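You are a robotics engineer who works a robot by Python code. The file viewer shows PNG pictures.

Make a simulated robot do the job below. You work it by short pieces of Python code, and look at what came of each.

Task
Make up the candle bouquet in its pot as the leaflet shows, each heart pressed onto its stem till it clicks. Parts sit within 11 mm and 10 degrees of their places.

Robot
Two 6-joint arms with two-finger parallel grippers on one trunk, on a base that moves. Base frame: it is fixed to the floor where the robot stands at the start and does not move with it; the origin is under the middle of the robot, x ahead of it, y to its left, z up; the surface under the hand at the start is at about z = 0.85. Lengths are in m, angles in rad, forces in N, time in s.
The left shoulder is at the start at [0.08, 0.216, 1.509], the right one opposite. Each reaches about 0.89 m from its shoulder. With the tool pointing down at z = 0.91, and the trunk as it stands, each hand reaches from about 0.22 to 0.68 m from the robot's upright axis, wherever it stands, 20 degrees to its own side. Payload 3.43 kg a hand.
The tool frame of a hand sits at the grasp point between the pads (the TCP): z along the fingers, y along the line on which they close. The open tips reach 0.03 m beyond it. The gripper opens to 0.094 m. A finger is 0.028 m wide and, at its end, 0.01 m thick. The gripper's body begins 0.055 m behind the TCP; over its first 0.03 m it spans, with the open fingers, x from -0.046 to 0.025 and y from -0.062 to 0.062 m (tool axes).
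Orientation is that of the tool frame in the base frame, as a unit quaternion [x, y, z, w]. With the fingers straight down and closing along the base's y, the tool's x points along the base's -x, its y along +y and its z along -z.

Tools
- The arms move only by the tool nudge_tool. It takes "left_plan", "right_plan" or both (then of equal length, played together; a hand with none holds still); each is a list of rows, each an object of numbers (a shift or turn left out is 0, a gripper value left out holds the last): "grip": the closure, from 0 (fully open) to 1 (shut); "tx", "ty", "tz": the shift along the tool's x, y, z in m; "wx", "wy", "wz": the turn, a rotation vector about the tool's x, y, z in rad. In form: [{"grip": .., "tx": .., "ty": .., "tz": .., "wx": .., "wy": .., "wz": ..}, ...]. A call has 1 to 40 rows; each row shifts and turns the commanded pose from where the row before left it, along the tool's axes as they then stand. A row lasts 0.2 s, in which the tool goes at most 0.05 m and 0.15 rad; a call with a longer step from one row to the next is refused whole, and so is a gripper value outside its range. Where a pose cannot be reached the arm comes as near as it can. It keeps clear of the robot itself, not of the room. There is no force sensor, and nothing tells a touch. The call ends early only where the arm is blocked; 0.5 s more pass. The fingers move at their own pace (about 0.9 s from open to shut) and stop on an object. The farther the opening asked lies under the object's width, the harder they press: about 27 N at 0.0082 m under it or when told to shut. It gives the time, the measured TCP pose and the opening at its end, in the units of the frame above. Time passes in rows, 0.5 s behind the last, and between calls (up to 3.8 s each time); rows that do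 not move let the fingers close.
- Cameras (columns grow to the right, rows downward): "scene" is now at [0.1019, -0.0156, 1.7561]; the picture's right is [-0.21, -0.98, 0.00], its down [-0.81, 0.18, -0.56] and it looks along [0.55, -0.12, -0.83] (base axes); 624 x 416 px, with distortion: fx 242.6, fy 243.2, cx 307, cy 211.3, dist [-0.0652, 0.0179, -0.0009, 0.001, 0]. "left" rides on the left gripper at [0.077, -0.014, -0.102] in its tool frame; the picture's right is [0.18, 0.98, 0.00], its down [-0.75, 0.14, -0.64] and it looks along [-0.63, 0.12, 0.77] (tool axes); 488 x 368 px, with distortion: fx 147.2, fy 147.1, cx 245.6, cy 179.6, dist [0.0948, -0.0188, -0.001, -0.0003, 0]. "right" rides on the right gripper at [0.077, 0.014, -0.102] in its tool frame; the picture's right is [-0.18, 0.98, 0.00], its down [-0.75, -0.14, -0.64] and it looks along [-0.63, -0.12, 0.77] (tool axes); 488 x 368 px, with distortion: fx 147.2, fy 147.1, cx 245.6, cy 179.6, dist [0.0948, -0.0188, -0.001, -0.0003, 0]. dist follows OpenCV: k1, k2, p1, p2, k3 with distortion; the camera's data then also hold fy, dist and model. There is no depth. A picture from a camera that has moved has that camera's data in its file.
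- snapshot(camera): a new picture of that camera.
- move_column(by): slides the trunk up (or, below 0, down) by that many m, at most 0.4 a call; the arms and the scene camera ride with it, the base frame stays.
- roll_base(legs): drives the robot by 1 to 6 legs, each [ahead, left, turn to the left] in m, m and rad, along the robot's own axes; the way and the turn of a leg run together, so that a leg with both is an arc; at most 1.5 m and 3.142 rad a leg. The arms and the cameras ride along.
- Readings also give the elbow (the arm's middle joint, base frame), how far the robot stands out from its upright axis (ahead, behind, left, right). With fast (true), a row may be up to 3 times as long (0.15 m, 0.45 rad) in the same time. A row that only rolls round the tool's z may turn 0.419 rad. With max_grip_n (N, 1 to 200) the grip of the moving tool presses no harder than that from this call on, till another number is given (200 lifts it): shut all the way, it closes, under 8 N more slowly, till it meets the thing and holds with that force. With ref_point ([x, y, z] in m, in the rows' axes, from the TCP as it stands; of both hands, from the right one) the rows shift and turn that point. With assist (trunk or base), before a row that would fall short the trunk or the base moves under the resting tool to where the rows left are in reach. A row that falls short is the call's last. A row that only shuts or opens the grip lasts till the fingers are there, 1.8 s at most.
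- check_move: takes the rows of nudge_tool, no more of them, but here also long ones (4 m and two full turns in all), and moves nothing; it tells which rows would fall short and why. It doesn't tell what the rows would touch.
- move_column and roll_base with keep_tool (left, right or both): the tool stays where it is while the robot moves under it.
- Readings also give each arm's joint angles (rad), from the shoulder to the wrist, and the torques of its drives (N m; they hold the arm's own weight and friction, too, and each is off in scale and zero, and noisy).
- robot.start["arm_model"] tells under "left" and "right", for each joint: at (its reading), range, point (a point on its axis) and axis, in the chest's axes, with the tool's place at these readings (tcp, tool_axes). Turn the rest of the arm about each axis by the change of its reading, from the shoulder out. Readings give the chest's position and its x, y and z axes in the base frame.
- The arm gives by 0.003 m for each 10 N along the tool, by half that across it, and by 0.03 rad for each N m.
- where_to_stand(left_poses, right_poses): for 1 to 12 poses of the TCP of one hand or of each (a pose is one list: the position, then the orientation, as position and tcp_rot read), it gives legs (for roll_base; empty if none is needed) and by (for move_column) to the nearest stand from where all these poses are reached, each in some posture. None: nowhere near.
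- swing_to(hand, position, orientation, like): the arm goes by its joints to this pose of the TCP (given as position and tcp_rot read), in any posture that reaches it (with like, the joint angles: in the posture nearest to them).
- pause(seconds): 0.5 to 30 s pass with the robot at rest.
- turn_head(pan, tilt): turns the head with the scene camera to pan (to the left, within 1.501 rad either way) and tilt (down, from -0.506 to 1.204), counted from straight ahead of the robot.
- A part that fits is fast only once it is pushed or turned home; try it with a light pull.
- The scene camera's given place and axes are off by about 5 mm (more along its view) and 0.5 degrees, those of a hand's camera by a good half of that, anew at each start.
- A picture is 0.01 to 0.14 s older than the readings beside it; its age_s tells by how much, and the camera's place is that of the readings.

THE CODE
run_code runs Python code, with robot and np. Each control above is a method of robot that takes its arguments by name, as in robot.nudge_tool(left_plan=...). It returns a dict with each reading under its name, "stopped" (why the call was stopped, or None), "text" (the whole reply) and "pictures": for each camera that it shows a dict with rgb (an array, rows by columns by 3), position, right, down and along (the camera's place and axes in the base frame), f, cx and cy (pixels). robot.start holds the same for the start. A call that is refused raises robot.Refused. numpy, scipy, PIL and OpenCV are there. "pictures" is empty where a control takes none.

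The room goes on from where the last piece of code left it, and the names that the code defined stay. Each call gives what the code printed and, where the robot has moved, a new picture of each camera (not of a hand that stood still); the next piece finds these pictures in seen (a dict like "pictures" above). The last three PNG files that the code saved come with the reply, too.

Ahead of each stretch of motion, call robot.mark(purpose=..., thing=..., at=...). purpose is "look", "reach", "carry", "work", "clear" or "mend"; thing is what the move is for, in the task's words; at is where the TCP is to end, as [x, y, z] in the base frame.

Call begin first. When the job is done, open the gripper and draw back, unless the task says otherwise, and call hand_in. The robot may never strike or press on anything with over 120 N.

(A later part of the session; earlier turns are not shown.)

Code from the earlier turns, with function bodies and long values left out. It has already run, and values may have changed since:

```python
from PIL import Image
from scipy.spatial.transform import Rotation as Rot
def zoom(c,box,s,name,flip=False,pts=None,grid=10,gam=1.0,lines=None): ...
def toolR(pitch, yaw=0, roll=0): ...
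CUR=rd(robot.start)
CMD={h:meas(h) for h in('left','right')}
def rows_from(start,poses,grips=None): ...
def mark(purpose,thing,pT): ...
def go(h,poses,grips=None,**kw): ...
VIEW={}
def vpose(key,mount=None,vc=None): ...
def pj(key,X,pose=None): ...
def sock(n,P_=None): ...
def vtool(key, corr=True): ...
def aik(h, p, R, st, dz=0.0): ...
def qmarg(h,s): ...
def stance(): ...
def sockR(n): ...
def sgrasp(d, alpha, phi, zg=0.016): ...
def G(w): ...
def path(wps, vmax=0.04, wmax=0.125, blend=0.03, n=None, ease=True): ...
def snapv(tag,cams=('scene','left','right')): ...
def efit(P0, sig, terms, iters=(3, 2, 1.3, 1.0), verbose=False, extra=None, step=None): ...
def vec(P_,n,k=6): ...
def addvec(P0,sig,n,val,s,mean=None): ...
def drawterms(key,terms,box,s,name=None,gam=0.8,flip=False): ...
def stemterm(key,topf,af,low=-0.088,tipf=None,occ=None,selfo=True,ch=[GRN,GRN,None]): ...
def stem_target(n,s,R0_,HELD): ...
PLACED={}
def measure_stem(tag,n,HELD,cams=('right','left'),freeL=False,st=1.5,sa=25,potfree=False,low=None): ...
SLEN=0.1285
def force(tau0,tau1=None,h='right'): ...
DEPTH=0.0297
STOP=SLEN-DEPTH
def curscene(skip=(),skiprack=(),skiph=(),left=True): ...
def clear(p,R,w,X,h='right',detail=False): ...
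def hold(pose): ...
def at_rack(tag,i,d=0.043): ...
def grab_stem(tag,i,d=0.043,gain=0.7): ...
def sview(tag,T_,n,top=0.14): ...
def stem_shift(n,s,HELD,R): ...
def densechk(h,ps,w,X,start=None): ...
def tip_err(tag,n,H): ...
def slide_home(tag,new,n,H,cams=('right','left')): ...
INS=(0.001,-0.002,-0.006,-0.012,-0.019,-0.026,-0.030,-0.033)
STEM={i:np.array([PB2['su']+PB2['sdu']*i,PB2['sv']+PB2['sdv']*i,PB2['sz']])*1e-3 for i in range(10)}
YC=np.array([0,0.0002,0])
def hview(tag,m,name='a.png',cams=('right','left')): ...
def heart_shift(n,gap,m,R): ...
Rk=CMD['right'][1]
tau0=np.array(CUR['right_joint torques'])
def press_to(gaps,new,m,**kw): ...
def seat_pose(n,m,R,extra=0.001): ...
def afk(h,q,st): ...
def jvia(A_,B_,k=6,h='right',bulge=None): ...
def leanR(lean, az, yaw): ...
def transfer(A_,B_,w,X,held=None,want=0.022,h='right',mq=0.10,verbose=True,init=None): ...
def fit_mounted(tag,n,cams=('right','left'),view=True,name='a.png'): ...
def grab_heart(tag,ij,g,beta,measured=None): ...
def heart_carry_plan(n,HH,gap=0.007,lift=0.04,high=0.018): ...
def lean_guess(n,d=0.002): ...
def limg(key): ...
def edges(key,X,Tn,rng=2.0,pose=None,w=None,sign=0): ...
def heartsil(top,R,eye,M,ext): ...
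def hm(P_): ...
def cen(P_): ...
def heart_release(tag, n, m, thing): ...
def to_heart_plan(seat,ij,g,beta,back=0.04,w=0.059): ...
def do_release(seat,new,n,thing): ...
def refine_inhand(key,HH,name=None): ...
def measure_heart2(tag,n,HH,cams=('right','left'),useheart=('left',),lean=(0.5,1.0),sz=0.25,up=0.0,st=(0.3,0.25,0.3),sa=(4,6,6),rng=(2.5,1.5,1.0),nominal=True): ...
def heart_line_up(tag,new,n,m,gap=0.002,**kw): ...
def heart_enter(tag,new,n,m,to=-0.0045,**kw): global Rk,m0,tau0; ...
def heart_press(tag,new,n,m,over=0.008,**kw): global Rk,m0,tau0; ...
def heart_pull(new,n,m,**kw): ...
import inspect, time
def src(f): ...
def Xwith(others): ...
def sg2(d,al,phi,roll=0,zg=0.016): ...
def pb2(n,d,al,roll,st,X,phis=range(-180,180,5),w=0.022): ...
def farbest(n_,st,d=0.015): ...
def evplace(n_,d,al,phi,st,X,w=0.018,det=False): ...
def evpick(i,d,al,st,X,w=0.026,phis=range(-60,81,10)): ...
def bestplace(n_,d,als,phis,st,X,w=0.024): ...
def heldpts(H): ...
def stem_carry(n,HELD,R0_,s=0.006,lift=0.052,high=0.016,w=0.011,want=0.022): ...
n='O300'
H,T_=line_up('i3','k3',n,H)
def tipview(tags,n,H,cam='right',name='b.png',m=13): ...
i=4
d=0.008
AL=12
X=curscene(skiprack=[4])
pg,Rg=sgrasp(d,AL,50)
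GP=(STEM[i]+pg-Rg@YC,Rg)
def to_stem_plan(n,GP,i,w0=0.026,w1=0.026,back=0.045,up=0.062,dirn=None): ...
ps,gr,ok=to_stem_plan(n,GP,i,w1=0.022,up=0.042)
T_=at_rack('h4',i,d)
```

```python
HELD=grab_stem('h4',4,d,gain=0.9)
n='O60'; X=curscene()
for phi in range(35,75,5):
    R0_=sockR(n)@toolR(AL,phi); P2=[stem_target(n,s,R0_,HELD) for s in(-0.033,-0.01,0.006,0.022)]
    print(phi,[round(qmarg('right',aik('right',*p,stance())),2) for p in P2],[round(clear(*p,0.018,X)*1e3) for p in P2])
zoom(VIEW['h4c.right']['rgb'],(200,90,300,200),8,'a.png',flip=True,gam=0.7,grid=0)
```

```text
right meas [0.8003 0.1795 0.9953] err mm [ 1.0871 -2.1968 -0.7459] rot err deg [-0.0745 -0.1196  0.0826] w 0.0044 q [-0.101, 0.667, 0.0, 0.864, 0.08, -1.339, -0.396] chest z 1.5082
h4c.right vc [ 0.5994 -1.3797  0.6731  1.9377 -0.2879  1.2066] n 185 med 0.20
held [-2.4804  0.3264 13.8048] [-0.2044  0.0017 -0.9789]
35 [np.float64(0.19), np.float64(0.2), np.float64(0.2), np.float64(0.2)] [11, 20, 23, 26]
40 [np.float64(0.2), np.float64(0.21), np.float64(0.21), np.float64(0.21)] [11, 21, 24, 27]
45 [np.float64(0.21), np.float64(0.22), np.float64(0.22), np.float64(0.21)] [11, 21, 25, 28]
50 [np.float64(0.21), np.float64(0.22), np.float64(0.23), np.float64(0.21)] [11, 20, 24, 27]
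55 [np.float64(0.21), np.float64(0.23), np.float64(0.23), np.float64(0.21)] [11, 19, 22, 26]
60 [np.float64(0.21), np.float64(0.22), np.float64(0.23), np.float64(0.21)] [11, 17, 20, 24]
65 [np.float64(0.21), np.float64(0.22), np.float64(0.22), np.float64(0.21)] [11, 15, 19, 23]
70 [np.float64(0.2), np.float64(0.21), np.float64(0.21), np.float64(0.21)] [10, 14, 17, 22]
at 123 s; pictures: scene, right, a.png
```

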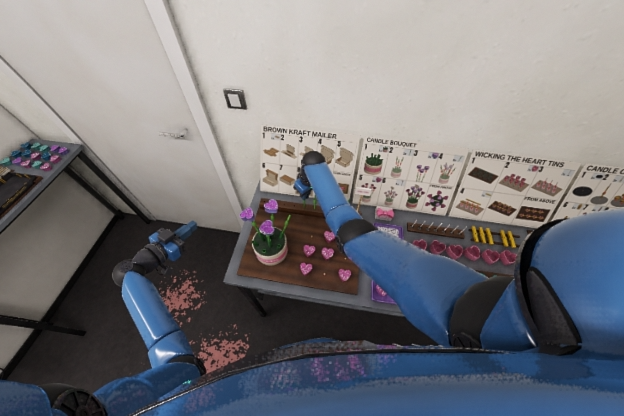

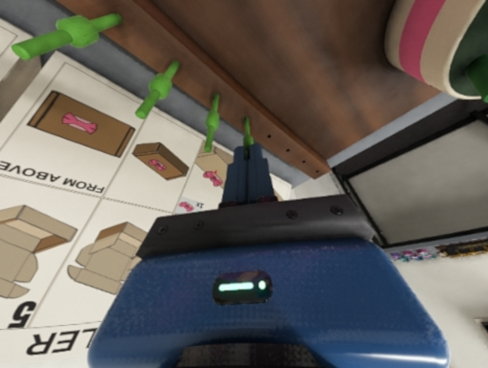

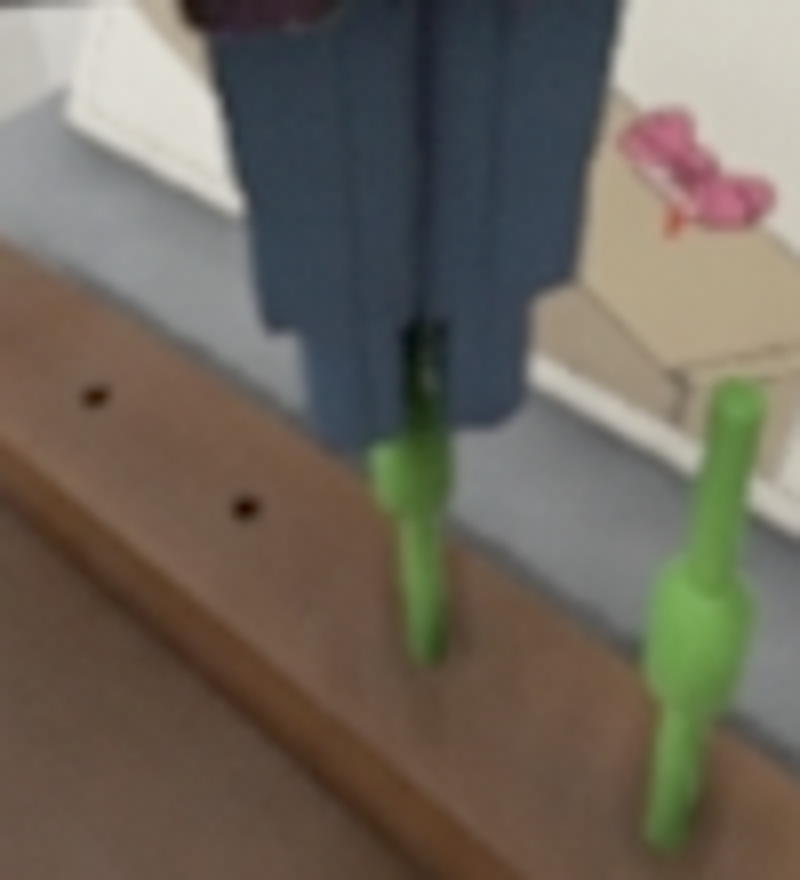

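```python
def tipok(ps,H):
    tips=np.array([p+R@heldpts(H)[-1] for p,R in ps]); k=np.argmax(tips[:,2]>0.904)
    return all(np.linalg.norm(t[:2]-tips[0][:2])<0.001 for t in tips[:k]) and np.linalg.norm(tips[k][:2]-tips[0][:2])<0.004
ps,ok=stem_carry(n,HELD,sockR(n)@toolR(AL,50),w=0.006); print(ok,tipok(ps,HELD))
print(np.array([p for p,R in ps]).round(3))
r=robot.check_move(right_plan=rows_from(CMD['right'],ps+[stem_shift(n,-0.033,HELD,ps[-1][1])])); print(r['text'][:400])
```

```text
transfer cost 0.14 worst 0.00 ends [0.5   0.034] [0.209 0.023]
right 16 rows; clr [16 20 22 26 42 36 26 30 41 38 28 26 25 24 24 24] 
  marg [0.31 0.34 0.4  0.47 0.44 0.38 0.33 0.29 0.25 0.23 0.21 0.21 0.22 0.23 0.23 0.23]
  stem [36 36 36 36 46 75 73 52 29 22 19 14 10  7  6  5]
  tip [[0.802, 0.185, 0.895], [0.753, 0.229, 0.934], [0.689, 0.288, 0.976], [0.627, 0.336, 0.991], [0.625, 0.334, 0.982]]
True True
[[0.799 0.181 1.001]
 [0.799 0.181 1.013]
 [0.799 0.181 1.028]
 [0.798 0.182 1.045]
 [0.78  0.209 1.056]
 [0.761 0.236 1.068]
 [0.743 0.262 1.081]
 [0.723 0.287 1.094]
 [0.702 0.312 1.107]
 [0.68  0.335 1.117]
 [0.655 0.358 1.124]
 [0.643 0.366 1.12 ]
 [0.642 0.365 1.115]
 [0.642 0.364 1.112]
 [0.642 0.363 1.111]
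 [0.641 0.363 1.11 ]]
every row is in reach
at 123 s; pictures: scene
```

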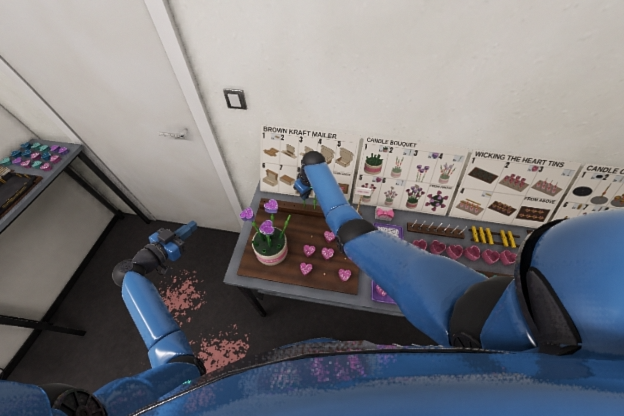

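```python
mark('carry','fifth stem',stem_target(n,-DEPTH,ps[-1][1],HELD)[0]); go('right',ps)
snapv('i4',('right','left')); H,T_,_=measure_stem('i4',n,HELD); sview('i4',T_,n); tipview(['i4'],n,H); tipview(['i4'],n,H,'left','c.png')
```

```text
right meas [0.644  0.364  1.1106] err mm [2.5189 0.6018 0.3303] rot err deg [-0.0519 -0.1327  0.0437] w 0.0044 q [-0.543, 0.904, 0.0, 0.789, -0.054, -1.778, 0.058] chest z 1.5082
i4 tip above mouth 7.3 lateral [-1.1748  2.7415 -0.5486] tilt deg [ 0.6498 -0.6518  0.0741] L 128.5 dk [-0.5544  1.387  -0.4995] dw [-1.1175  0.1693  0.2334]
   i4.right vc [ 0.3216 -1.2676  1.2823 -1.1727 -0.4102 -0.6002] med 0.23 stem n [0]
   i4.left vc [ 0.6397  0.8299  0.5655 -0.9604 -0.5984 -0.0432] med 0.31 stem n [46]
at 126 s; pictures: scene, right, a.png, b.png, c.png
```

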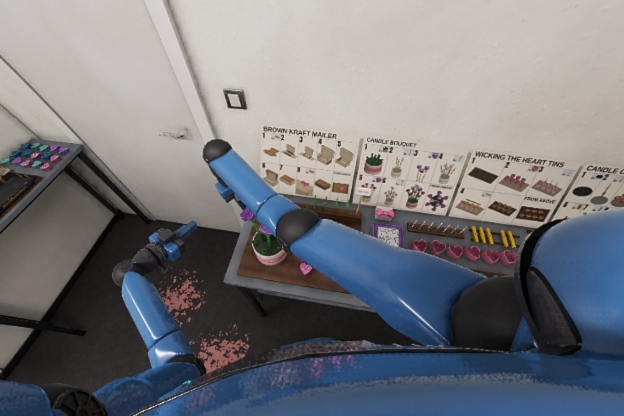

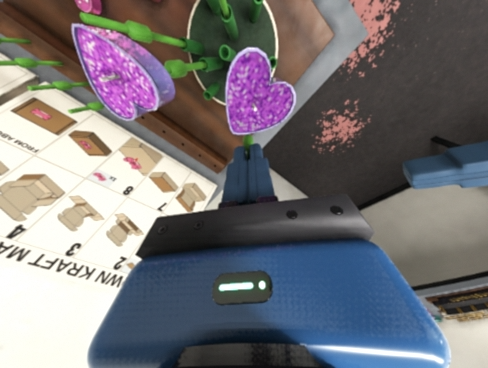

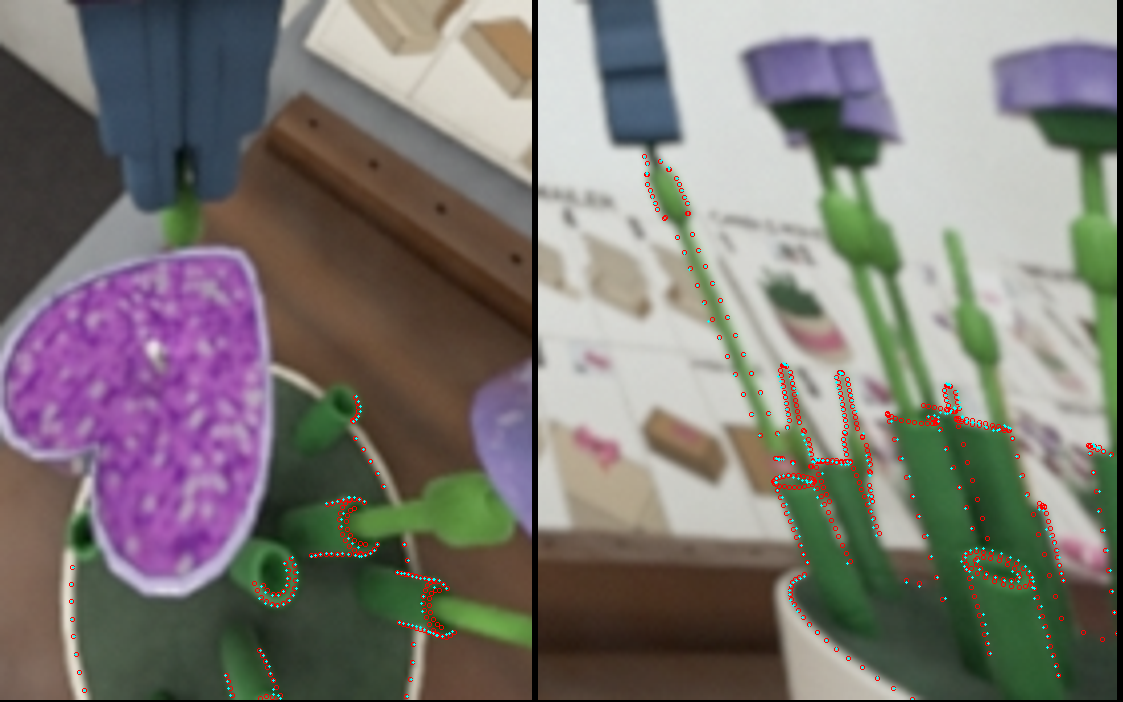

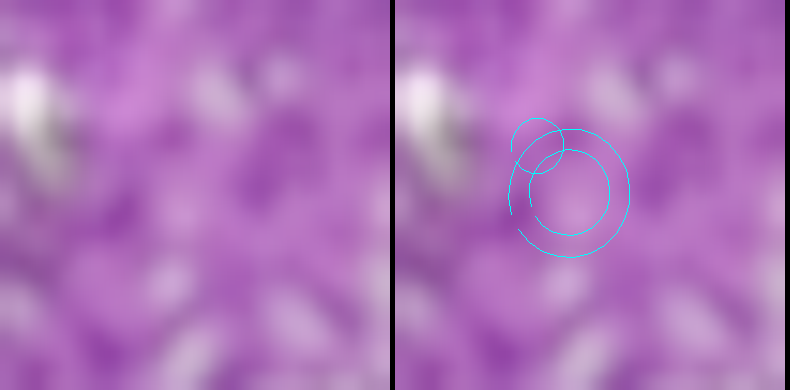

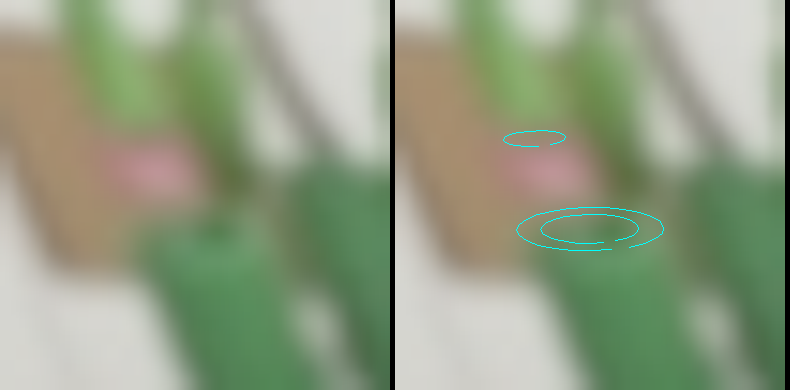

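```python
s_=inspect.getsource(measure_stem).replace("def measure_stem(tag,n,HELD,cams=('right','left'),freeL=False,st=1.5,sa=25,","def measure_stem(tag,n,HELD,cams=('right','left'),freeL=False,st=(1.5,0.25,1.5),sa=(3,20,3),").replace("[st,st,st]","list(st)").replace("[sa,sa,sa]","list(sa)")
measure_stem_loose=measure_stem; exec(s_)
# in-hand check from the picture at the rack (stem visible over its length)
k='h4c.right'; P0={};sig={}; addvec(P0,sig,'k',np.zeros(3),[1.0,0.5,1.0]); addvec(P0,sig,'w',np.zeros(3),[10,10,10]); p,R=vtool(k)
ih=lambda P_:(HELD['t']+vec(P_,'k',3),Rot.from_rotvec(vec(P_,'w',3)).as_matrix()@HELD['a'])
Tq=[stemterm(k,lambda P_:p+R@ih(P_)[0],lambda P_:R@ih(P_)[1])]; Pq,_=efit(P0,sig,Tq,iters=(2,1.3,1.0)); t_,a_=ih(Pq); print('rack pic tip',(t_-a_*SLEN)*1e3,'nominal',(HELD['t']-HELD['a']*SLEN)*1e3,len(Tq[0]['r']))
H,T_,Pd=measure_stem('i4',n,HELD); print((H['t']-H['a']*SLEN)*1e3); p,R=vtool('i4.right'); print('tool y in world',R[:,1],'err along y',tip_err('i4',n,H)[1]@R[:,1]*1e3)
drawterms('i4.right',T_,(0,0,330,170),5,'a.png',flip=True)
```

```text
rack pic tip [ 22.7358   1.1195 131.9364] nominal [ 22.1549   0.2    131.7597] 20
i4 tip above mouth 6.7 lateral [ 1.0883  0.7231 -0.3573] tilt deg [-0.1844  0.1153 -0.0025] L 128.5 dk [-0.4169  0.034   0.0274] dw [-0.0158  0.2045  0.0033]
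   i4.right vc [ 0.365  -1.3031  1.3494 -1.0995 -0.5418 -0.7323] med 0.23 stem n [0]
   i4.left vc [ 0.6399  0.8932  0.597  -0.7652 -0.632   0.0482] med 0.32 stem n [47]
[ 22.0372   0.2581 131.7241]
tool y in world [-0.7586  0.6487 -0.061 ] err along y -0.3347823442717011
at 126 s; pictures: a.png
```

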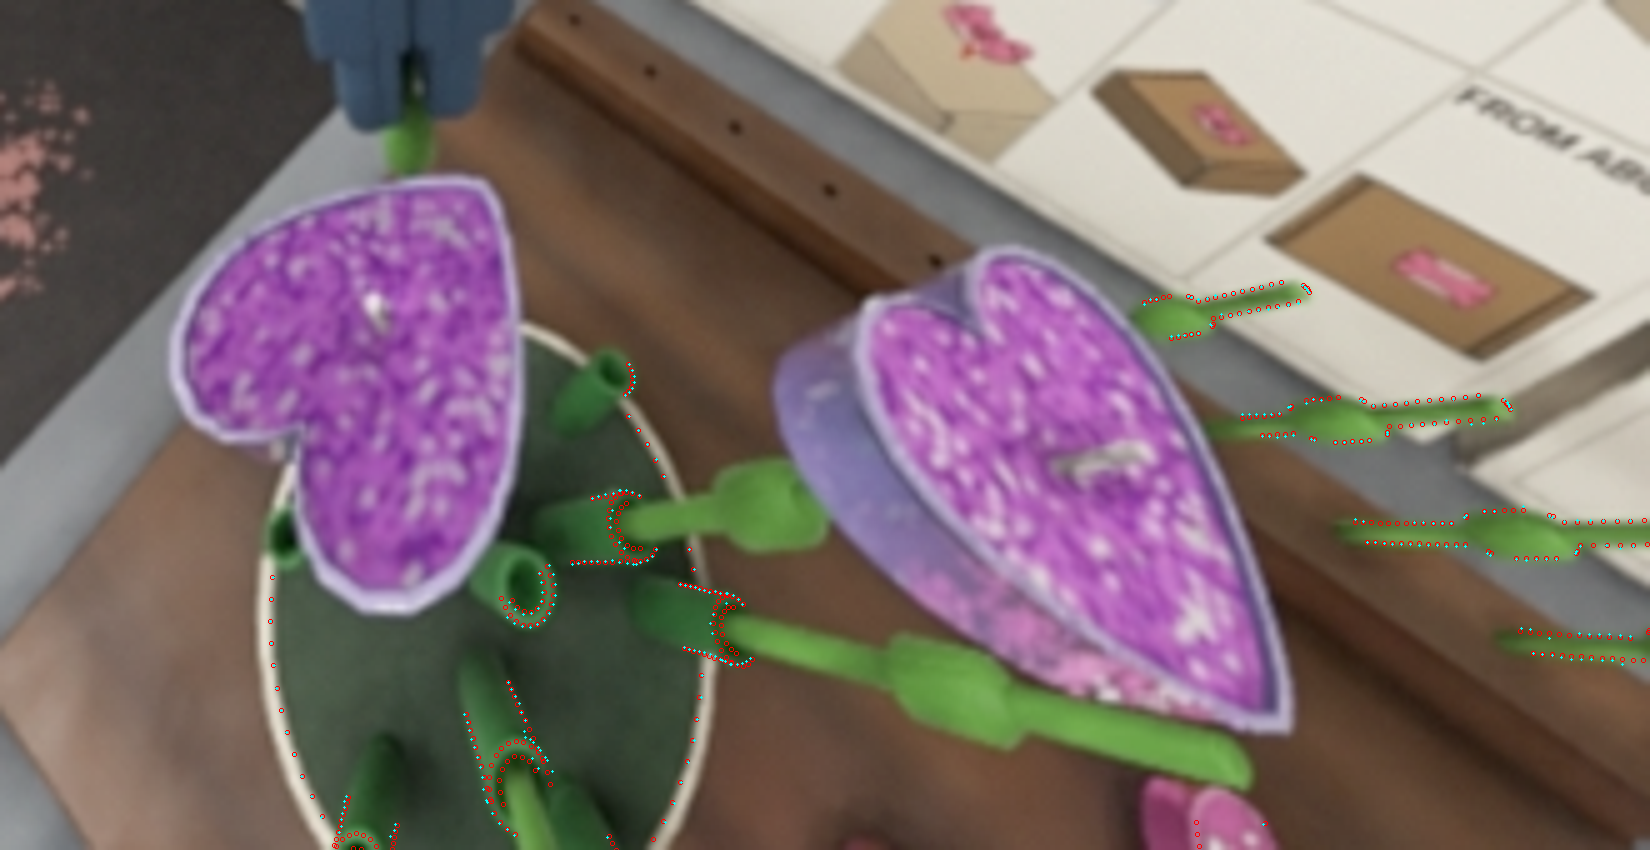

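```python
def stem_enter(tag,new,n,H,to=-0.005,cams=('right','left')):
    global tau0,Rk,Hk
    CMD['right']=vtool(tag+'.right'); Rk=CMD['right'][1]; Hk=H; tau0=np.array(CUR['right_joint torques']); s0,_=tip_err(tag,n,H)
    go('right',[stem_shift(n,s,H,Rk) for s in[x for x in(0.004,0.002) if x<s0-0.001]+[min(s0,0.0008),-0.002,to]]); F=force(tau0); print('F',F)
    snapv(new,cams); return measure_stem(new,n,H,cams=cams,low=-0.115)[:2]
def stem_finish(new,n,H,cams=('right','left')):
    go('right',[stem_shift(n,s,Hk,Rk) for s in(-0.010,-0.018,-0.025,-0.0295,-0.0325)]); F=force(tau0); print('F',F)
    snapv(new,cams); return measure_stem(new,n,H,cams=cams,low=-0.093)[:2]
H['a']=H['a']+[0,-0.0004/SLEN,0]; H['a']/=np.linalg.norm(H['a'])
mark('work','fifth stem',stem_shift(n,-DEPTH,H,CMD['right'][1])[0])
H1,T_=stem_enter('i4','k4',n,H); sview('k4',T_,n); tipview(['i4','k4'],n,H1,'left','c.png')
```

```text
right meas [0.6411 0.3587 1.1007] err mm [ 1.6489 -1.4068  0.8389] rot err deg [0.1436 0.0771 0.0695] w 0.0044 q [-0.543, 0.876, 0.0, 0.808, -0.056, -1.77, 0.058] chest z 1.5082
F [-0.4522 -1.5387 -1.143 ]
k4 tip above mouth -3.4 lateral [ 0.2489  0.1367 -0.0741] tilt deg [-0.1319 -0.1442  0.0583] L 128.5 dk [-0.0581  0.0107 -1.0515] dw [-0.0018 -0.1296  0.0004]
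   k4.right vc [ 0.105  -1.2719  0.4992 -0.402  -1.1162  1.1666] med 0.27 stem n [0]
   k4.left vc [ 0.874   1.1868  0.4128 -0.3717 -0.5676 -0.1551] med 0.32 stem n [43]
at 128 s; pictures: scene, right, a.png, c.png
```

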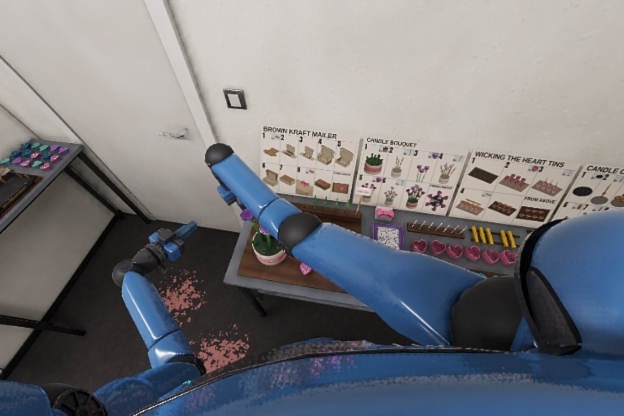

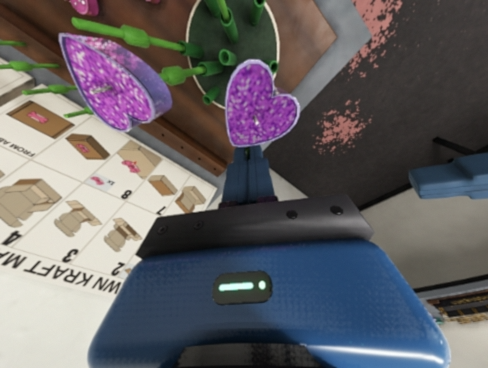

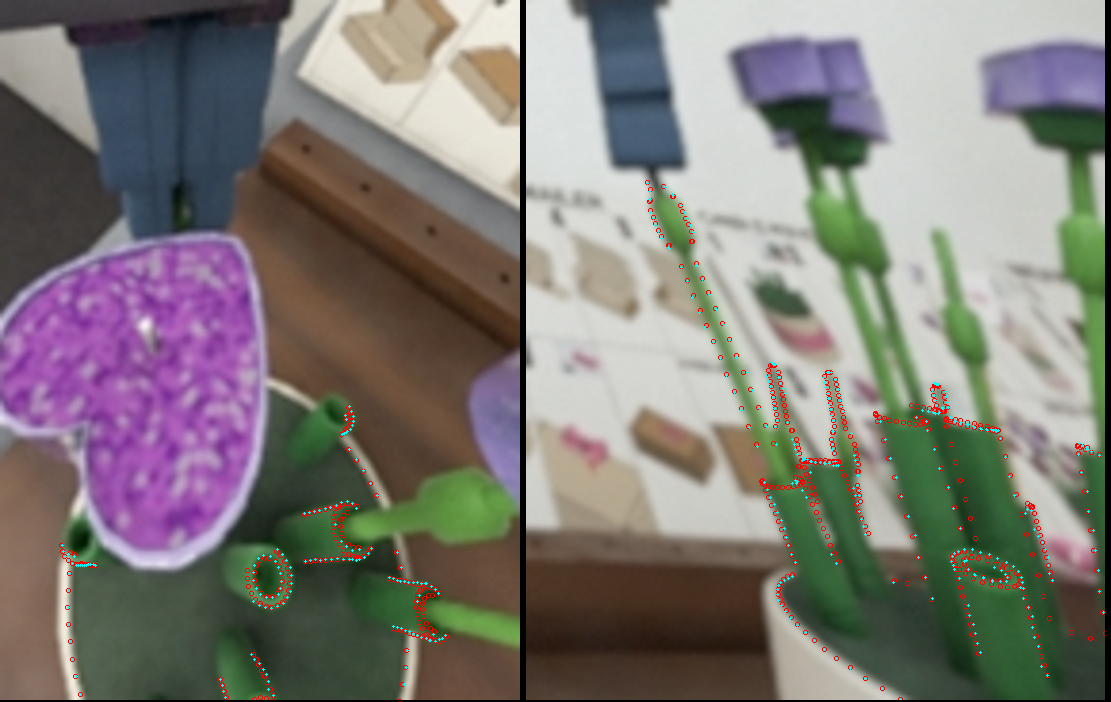

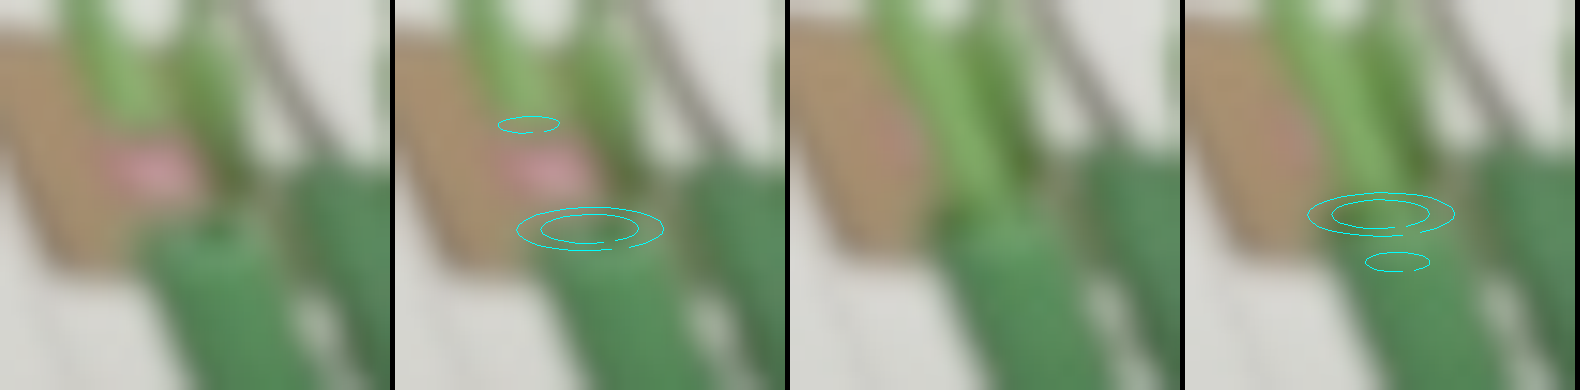

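```python
H2,T_=stem_finish('t4',n,H1); sview('t4',T_,n)
```

```text
right meas [0.6378 0.352  1.0779] err mm [ 2.3762 -1.1416  4.3372] rot err deg [0.1436 0.0771 0.0695] w 0.0044 q [-0.539, 0.845, 0.0, 0.794, -0.054, -1.723, 0.058] chest z 1.5083
F [-0.5538 -1.7328 -9.2095]
t4 tip above mouth -28.1 lateral [ 0.7754 -0.323  -0.0322] tilt deg [ 0.0336 -0.1212  0.027 ] L 128.5 dk [-0.4784  0.0005 -1.3369] dw [ 0.0005  0.132  -0.0001]
   t4.right vc [ 0.3893 -1.199   0.5807  0.6666 -0.273   2.7466] med 0.29 stem n [0]
   t4.left vc [ 0.4651  0.6609 -0.1175  1.2128  0.3183  0.6851] med 0.33 stem n [35]
at 129 s; pictures: scene, right, a.png
```

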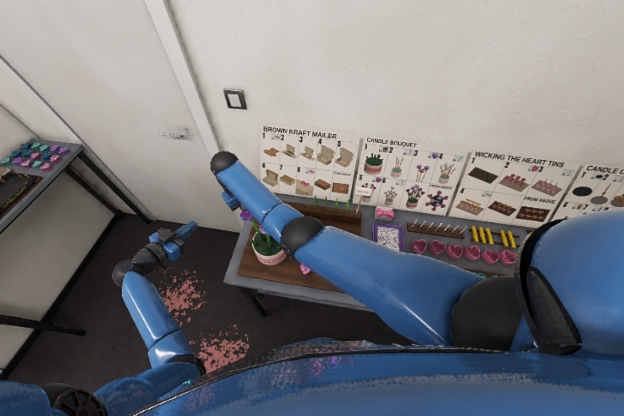

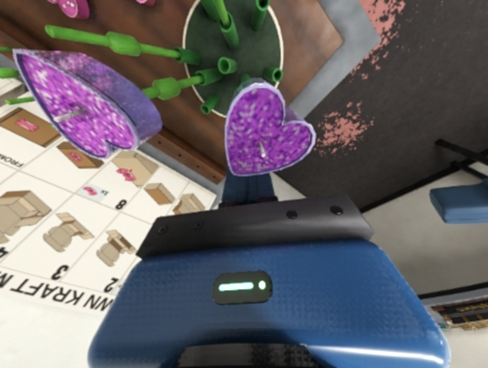

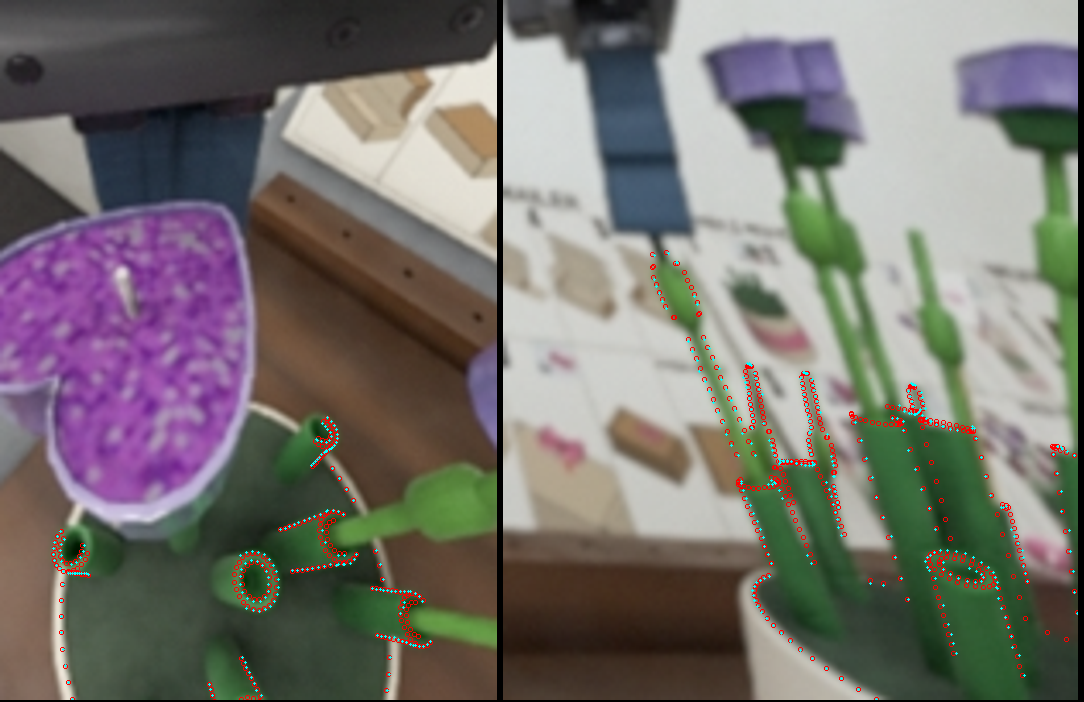

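```python
c,a=sock(n); PLACED[n]=(c+a*STOP,a); X=curscene(); st=stance()
for d in(0.008,0.004):
  for al in(4,8,12,15):
    o=[]
    for phi in range(0,65,5):
        pg,Rg=sgrasp(d,al,phi); Rs=sockR('O0'); c_,a_=sock('O0'); P2=[(c_+a_*(STOP+s)+Rs@pg,Rs@Rg) for s in(-0.003,0.017,0.037,0.047)]
        o.append((phi,round(float(min(qmarg('right',aik('right',*p,st)) for p in P2)),2),round(min(clear(*p,0.016,X) for p in P2)*1e3)))
    print(d,al,o)
for phi in(0,10,20,35,50,65): print(phi,evpick(5,0.008,12,st,curscene(skiprack=[5]),w=0.022,phis=[phi]))
```

```text
0.008 4 [(0, 0.09, 13), (5, 0.09, 14), (10, 0.1, 15), (15, 0.1, 16), (20, 0.1, 17), (25, 0.1, 17), (30, 0.1, 16), (35, 0.1, 15), (40, 0.1, 14), (45, 0.1, 13), (50, 0.1, 12), (55, 0.1, 10), (60, 0.1, 8)]
0.008 8 [(0, 0.09, 10), (5, 0.1, 12), (10, 0.1, 13), (15, 0.1, 13), (20, 0.1, 14), (25, 0.1, 14), (30, 0.1, 13), (35, 0.11, 13), (40, 0.11, 12), (45, 0.11, 11), (50, 0.11, 9), (55, 0.11, 7), (60, 0.11, 6)]
0.008 12 [(0, 0.1, 8), (5, 0.11, 9), (10, 0.11, 10), (15, 0.11, 11), (20, 0.12, 12), (25, 0.12, 12), (30, 0.12, 11), (35, 0.12, 10), (40, 0.13, 9), (45, 0.13, 7), (50, 0.13, 6), (55, 0.13, 4), (60, 0.13, 3)]
0.008 15 [(0, 0.11, 5), (5, 0.12, 6), (10, 0.12, 7), (15, 0.13, 8), (20, 0.13, 9), (25, 0.14, 9), (30, 0.14, 8), (35, 0.14, 7), (40, 0.15, 6), (45, 0.15, 5), (50, 0.15, 3), (55, 0.15, 1), (60, 0.15, 1)]
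0.004 4 [(0, 0.09, 13), (5, 0.09, 14), (10, 0.09, 15), (15, 0.09, 16), (20, 0.09, 17), (25, 0.09, 17), (30, 0.09, 16), (35, 0.09, 15), (40, 0.09, 14), (45, 0.09, 13), (50, 0.09, 12), (55, 0.09, 10), (60, 0.09, 8)]
0.004 8 [(0, 0.09, 11), (5, 0.09, 12), (10, 0.09, 13), (15, 0.09, 14), (20, 0.09, 15), (25, 0.1, 15), (30, 0.1, 14), (35, 0.1, 13), (40, 0.1, 12), (45, 0.1, 11), (50, 0.1, 10), (55, 0.1, 8), (60, 0.1, 6)]
0.004 12 [(0, 0.1, 9), (5, 0.1, 10), (10, 0.1, 11), (15, 0.11, 12), (20, 0.11, 13), (25, 0.11, 12), (30, 0.11, 12), (35, 0.12, 11), (40, 0.12, 10), (45, 0.12, 8), (50, 0.12, 7), (55, 0.12, 5), (60, 0.12, 3)]
0.004 15 [(0, 0.11, 6), (5, 0.11, 7), (10, 0.12, 8), (15, 0.12, 9), (20, 0.12, 10), (25, 0.13, 10), (30, 0.13, 9), (35, 0.14, 8), (40, 0.14, 7), (45, 0.14, 6), (50, 0.14, 4), (55, 0.14, 2), (60, 0.14, 1)]
0 (0.99, 0, 0.46, 18)
10 (0.93, 10, 0.47, 17)
20 (0.81, 20, 0.47, 15)
35 (0.64, 35, 0.47, 12)
50 (0.83, 50, 0.46, 15)
65 (1.15, 65, 0.42, 21)
at 129 s; pictures: none, as the robot has not moved
```

```python
i=5; d=0.008; AL=5
pg,Rg=sgrasp(d,AL,15); GP=(STEM[i]+pg-Rg@YC,Rg)
ps,gr,ok=to_stem_plan(n,GP,i,w0=0.018,w1=0.022,up=0.042,back=0.036,dirn=sock(n)[1]); print(ok)
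def run_to_stem(ps,gr,old,new):
    mark('clear',old,ps[2][0]); go('right',ps[:3],gr[:3]); mark('reach',new,ps[-1][0]); go('right',ps[3:],gr[3:])
if ok:
    run_to_stem(ps,gr,'fifth stem','sixth stem'); snapv('h5',('right','left')); T_=at_rack('h5',i,d)
    drawterms('h5.right',T_,(170,50,310,200),6,'a.png',flip=True)
```

```text
transfer cost 0.19 worst 0.01 ends [0.224 0.014] [0.417 0.022]
right 17 rows; clr [ 8  8  8  7 17 32 38 40 44 44 37 21 12  8  8  8  8] 
  marg [0.24 0.24 0.24 0.22 0.17 0.15 0.16 0.18 0.22 0.27 0.32 0.37 0.42 0.38 0.34 0.31 0.29]
  tcp [[0.638, 0.358, 1.094], [0.692, 0.317, 1.134], [0.748, 0.235, 1.086], [0.796, 0.148, 1.041], [0.801, 0.14, 1.007]]
True
right meas [0.6405 0.3575 1.0925] err mm [ 2.0678 -0.9962 -1.1452] rot err deg [-0.3595 -0.0171  0.0759] w 0.0182 q [-0.545, 0.873, 0.0, 0.792, -0.061, -1.754, 0.059] chest z 1.5074
right meas [0.8024 0.1378 0.9984] err mm [ 1.4361 -2.505   0.276 ] rot err deg [-0.3326  0.1766 -0.0062] w 0.0223 q [-0.072, 0.691, 0.0, 0.836, -0.021, -1.449, 0.194] chest z 1.5074
h5.right vc [-0.9233 -0.7736  0.0652 -0.8076 -0.1904  0.8427] n 230 med 0.19
tool [0.8016 0.1395 0.9972] grip point in tool [ 0.2052  1.0434 15.0156] axis [-0.0823 -0.0061 -0.9966]
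at 134 s; pictures: scene, right, a.png
```

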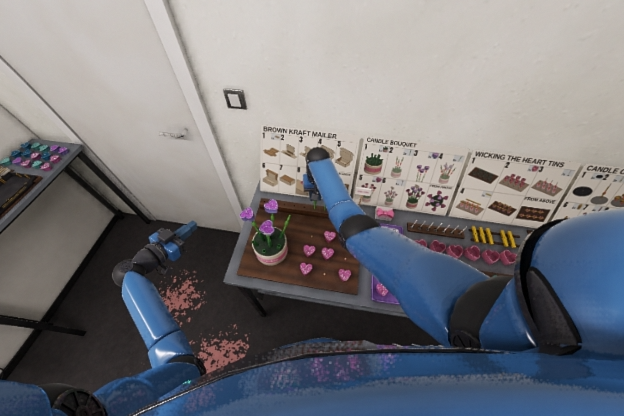

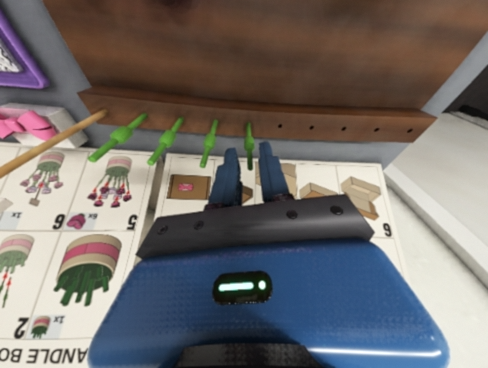

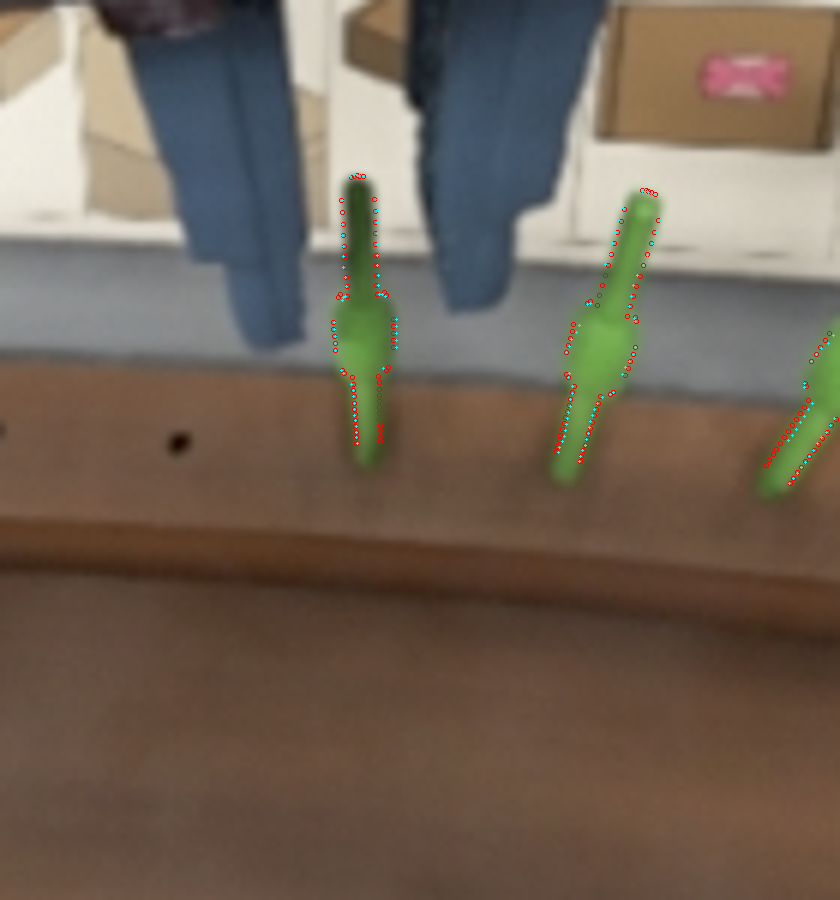

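```python
HELD=grab_stem('h5',i,d,gain=0.9); n='O0'
ps,ok=stem_carry(n,HELD,sockR(n)@toolR(AL,20),w=0.006,high=0.014); print(ok,tipok(ps,HELD))
txt=robot.check_move(right_plan=rows_from(CMD['right'],ps+[stem_shift(n,-0.033,HELD,ps[-1][1])]))['text']; print(txt[:300])
if ok and tipok(ps,HELD) and 'every row' in txt and 0.003<CUR['right_grip_width']<0.007:
    mark('carry','sixth stem',stem_target(n,-DEPTH,ps[-1][1],HELD)[0]); go('right',ps)
    snapv('i5',('right','left')); H,T_,_=measure_stem('i5',n,HELD); sview('i5',T_,n); tipview(['i5'],n,H); tipview(['i5'],n,H,'left','c.png')
```

```text
right meas [0.8017 0.1404 0.9987] err mm [ 0.3445 -0.0596  1.5319] rot err deg [ 0.0763 -0.0045 -0.0761] w 0.0047 q [-0.073, 0.689, 0.0, 0.843, -0.021, -1.454, 0.197] chest z 1.5074
h5c.right vc [ 0.5375 -0.4769  1.0083 -0.6818  0.4036  1.101 ] n 171 med 0.20
held [-0.7632 -0.2311 15.7705] [-0.0816 -0.0041 -0.9967]
transfer cost 0.08 worst 0.00 ends [0.382 0.039] [0.088 0.02 ]
right 15 rows; clr [24 27 27 31 47 72 66 64 45 26 19 19 18 18 18] 
  marg [0.3  0.33 0.39 0.39 0.33 0.27 0.21 0.17 0.13 0.1  0.1  0.1  0.11 0.11 0.11]
  stem [36 36 36 36 45 72 95 71 45 20 14 10  7  6  5]
  tip [[0.802, 0.141, 0.895], [0.76, 0.187, 0.938], [0.696, 0.253, 0.981], [0.656, 0.283, 0.986], [0.654, 0.283, 0.981]]
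True True
every row is in reach
right meas [0.6953 0.2812 1.112 ] err mm [ 2.8991 -1.4204  0.17  ] rot err deg [ 0.1274 -0.208  -0.4227] w 0.0047 q [-0.312, 0.834, 0.0, 0.915, 0.173, -1.89, 0.403] chest z 1.5074
i5 tip above mouth 6.1 lateral [ 1.2589  1.0991 -0.386 ] tilt deg [-0.1656 -0.2718  0.0509] L 128.5 dk [0.0597 0.0847 0.7291] dw [-0.0069  0.0917  0.0006]
   i5.right vc [ 0.8777 -2.4265 -0.0008 -0.6823  0.4865 -0.9554] med 0.21 stem n [4]
   i5.left vc [ 0.7402  1.0732 -0.665  -0.2252  0.1616  0.1654] med 0.32 stem n [41]
at 138 s; pictures: scene, right, a.png, b.png, c.png
```

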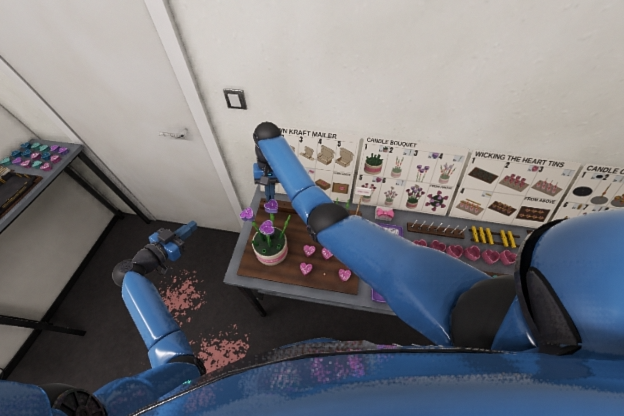

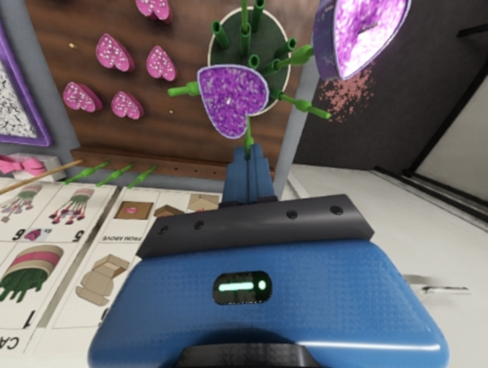

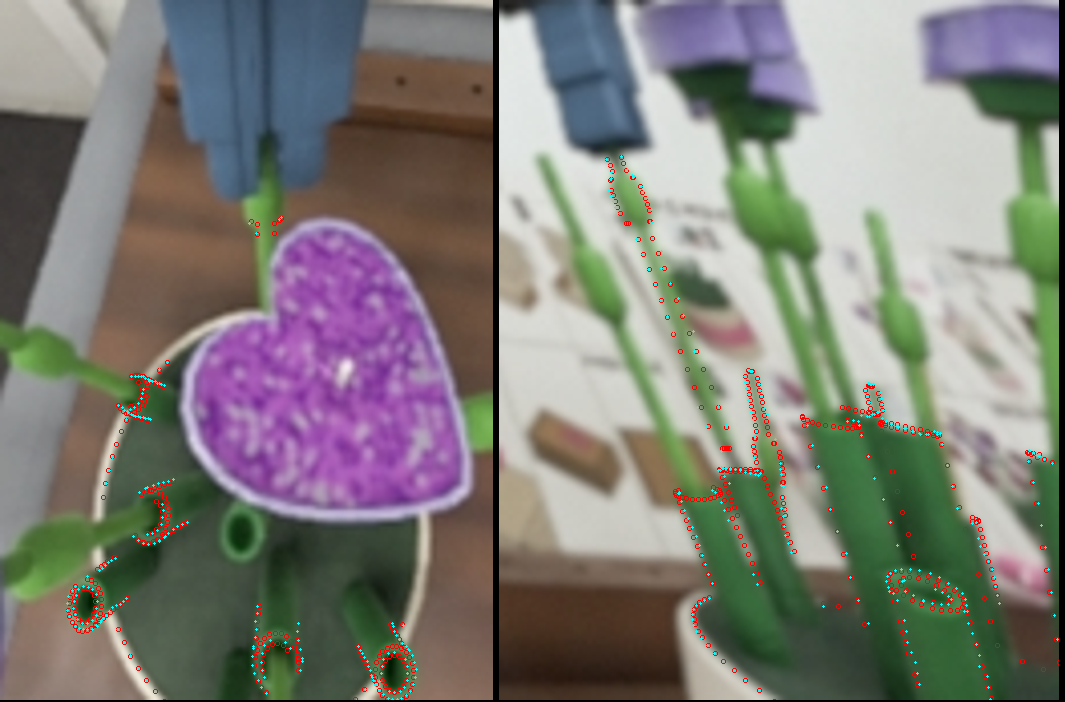

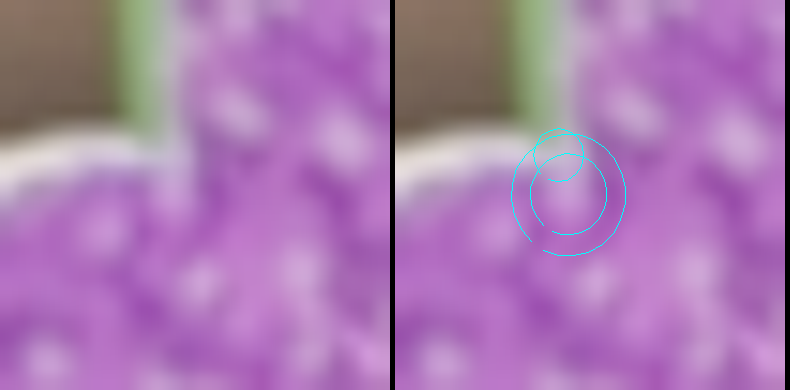

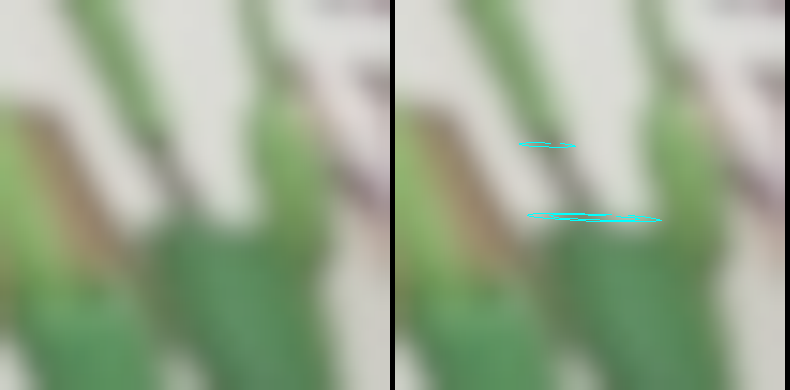

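```python
k='i5.right'; p,R=vtool(k); top=p+R@H['t']; ax=R@H['a']; eye=vpose(k)[0]
side=np.cross(ax,eye-top); side/=np.linalg.norm(side); ss=np.linspace(0.02,SLEN,8)[:,None]
L=[pj(k,top-ax*ss+side*e) for e in(-0.0026,0.0026)]
b=(232,100,268,152)
ims=[np.array(zoom(VIEW[k]['rgb'],b,16,'a.png',flip=True,gam=0.9,grid=0,lines=l)) for l in(None,L)]
k2='h5c.right'; p2,R2=vtool(k2); top2=p2+R2@H['t']; ax2=R2@H['a']; s2=np.cross(ax2,vpose(k2)[0]-top2); s2/=np.linalg.norm(s2)
ims.append(np.array(zoom(VIEW[k2]['rgb'],b,16,'a.png',flip=True,gam=0.9,grid=0,lines=[pj(k2,top2-ax2*ss+s2*e) for e in(-0.0026,0.0026)])))
Image.fromarray(np.hstack(ims)).save('a.png'); print((H['t']-H['a']*SLEN)*1e3)
```

```text
[  9.2679   0.295  136.5864]
at 138 s; pictures: a.png
```

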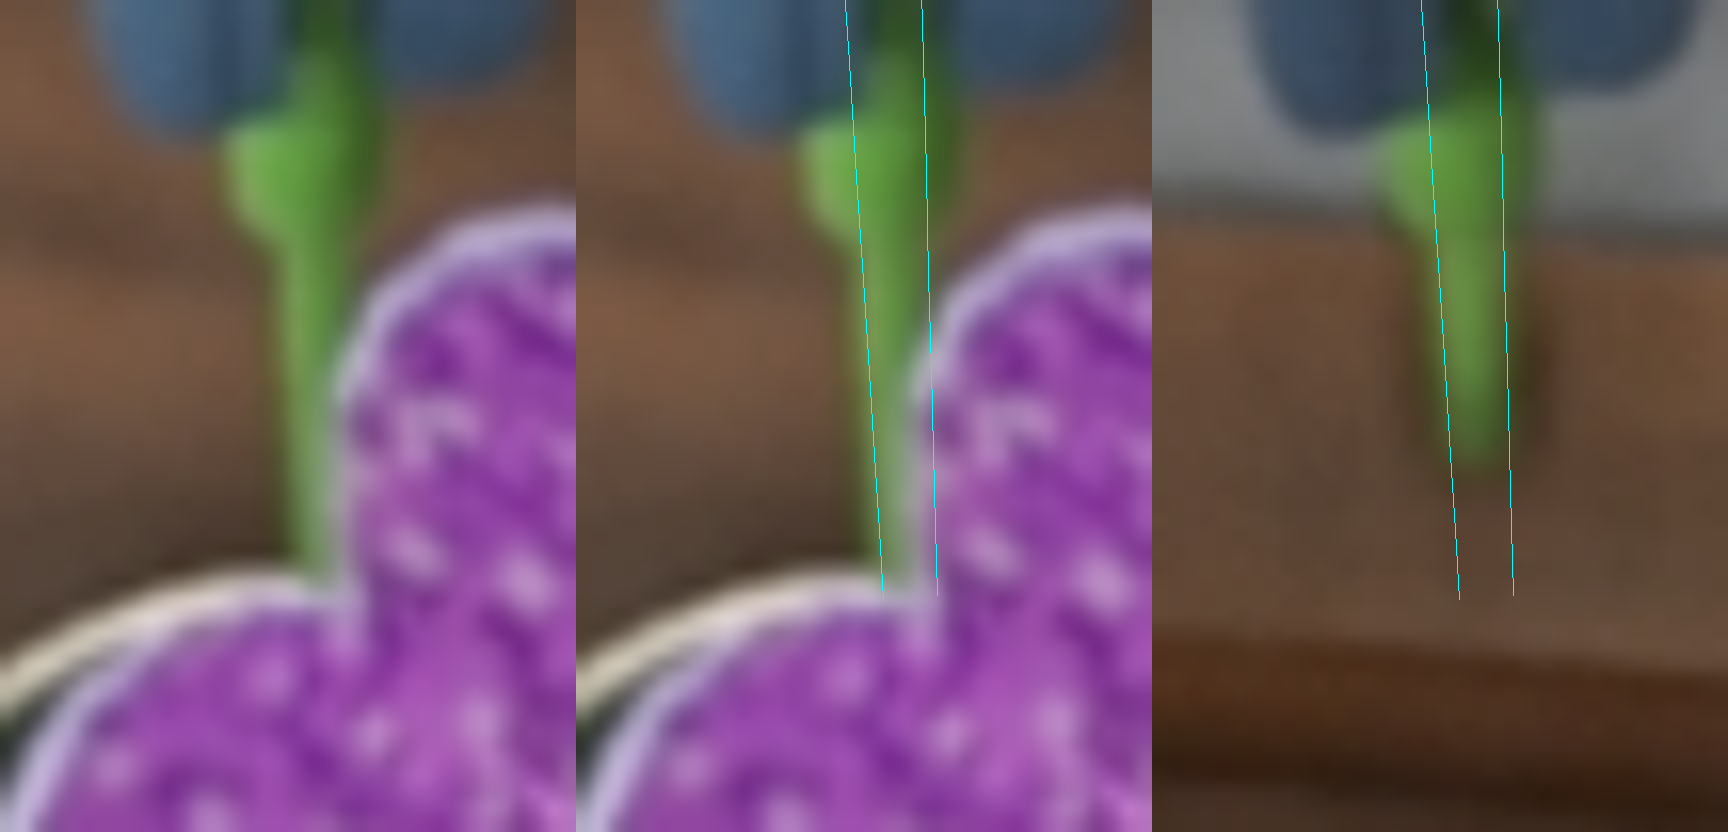

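```python
H['a']=H['a']+[0,-0.0006/SLEN,0]; H['a']/=np.linalg.norm(H['a'])
mark('work','sixth stem',stem_shift(n,-DEPTH,H,CMD['right'][1])[0])
H1,T_=stem_enter('i5','k5',n,H); tipview(['i5','k5'],n,H1,'left','c.png')
if np.linalg.norm(force(tau0))<4.5 and tip_err('k5',n,H1)[0]<-0.0028:
    H2,T_=stem_finish('t5',n,H1); sview('t5',T_,n)
else: sview('k5',T_,n)
```

```text
right meas [0.6897 0.2808 1.1023] err mm [ 0.5129 -0.5315  0.2279] rot err deg [ 0.1821 -0.3226 -0.3204] w 0.0047 q [-0.318, 0.803, 0.0, 0.944, 0.169, -1.881, 0.407] chest z 1.5074
F [-2.5273 -0.5806 -0.2656]
k5 tip above mouth -4.7 lateral [-0.4636  0.2631  0.1415] tilt deg [-0.1949 -0.5255  0.0601] L 128.5 dk [-0.2939  0.0085 -0.0563] dw [ 0.003   0.3792 -0.0003]
   k5.right vc [ 0.1156 -1.593   0.685  -0.7434  1.4738 -1.5098] med 0.21 stem n [0]
   k5.left vc [ 0.7444  1.2424 -0.7726 -0.0615  0.2595  0.2312] med 0.32 stem n [37]
right meas [0.6822 0.2805 1.0785] err mm [ 1.0739 -0.7933  2.7263] rot err deg [-0.0214  0.0489  0.3984] w 0.0047 q [-0.325, 0.784, 0.0, 0.906, 0.169, -1.829, 0.396] chest z 1.5075
F [-2.7668 -0.5258 -5.4636]
t5 tip above mouth -29.2 lateral [-0.2837  0.1267  0.0866] tilt deg [-0.2785 -0.4749  0.0856] L 128.5 dk [-0.4116  0.014  -0.9142] dw [-0.0057 -0.5052  0.0005]
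   t5.right vc [ 0.2816 -1.0624  0.4282 -1.0795  0.4648 -1.0168] med 0.25 stem n [0]
   t5.left vc [ 0.7247  1.0537 -0.7085  0.2785  0.4194  0.0113] med 0.3 stem n [37]
at 141 s; pictures: scene, right, c.png, a.png
```

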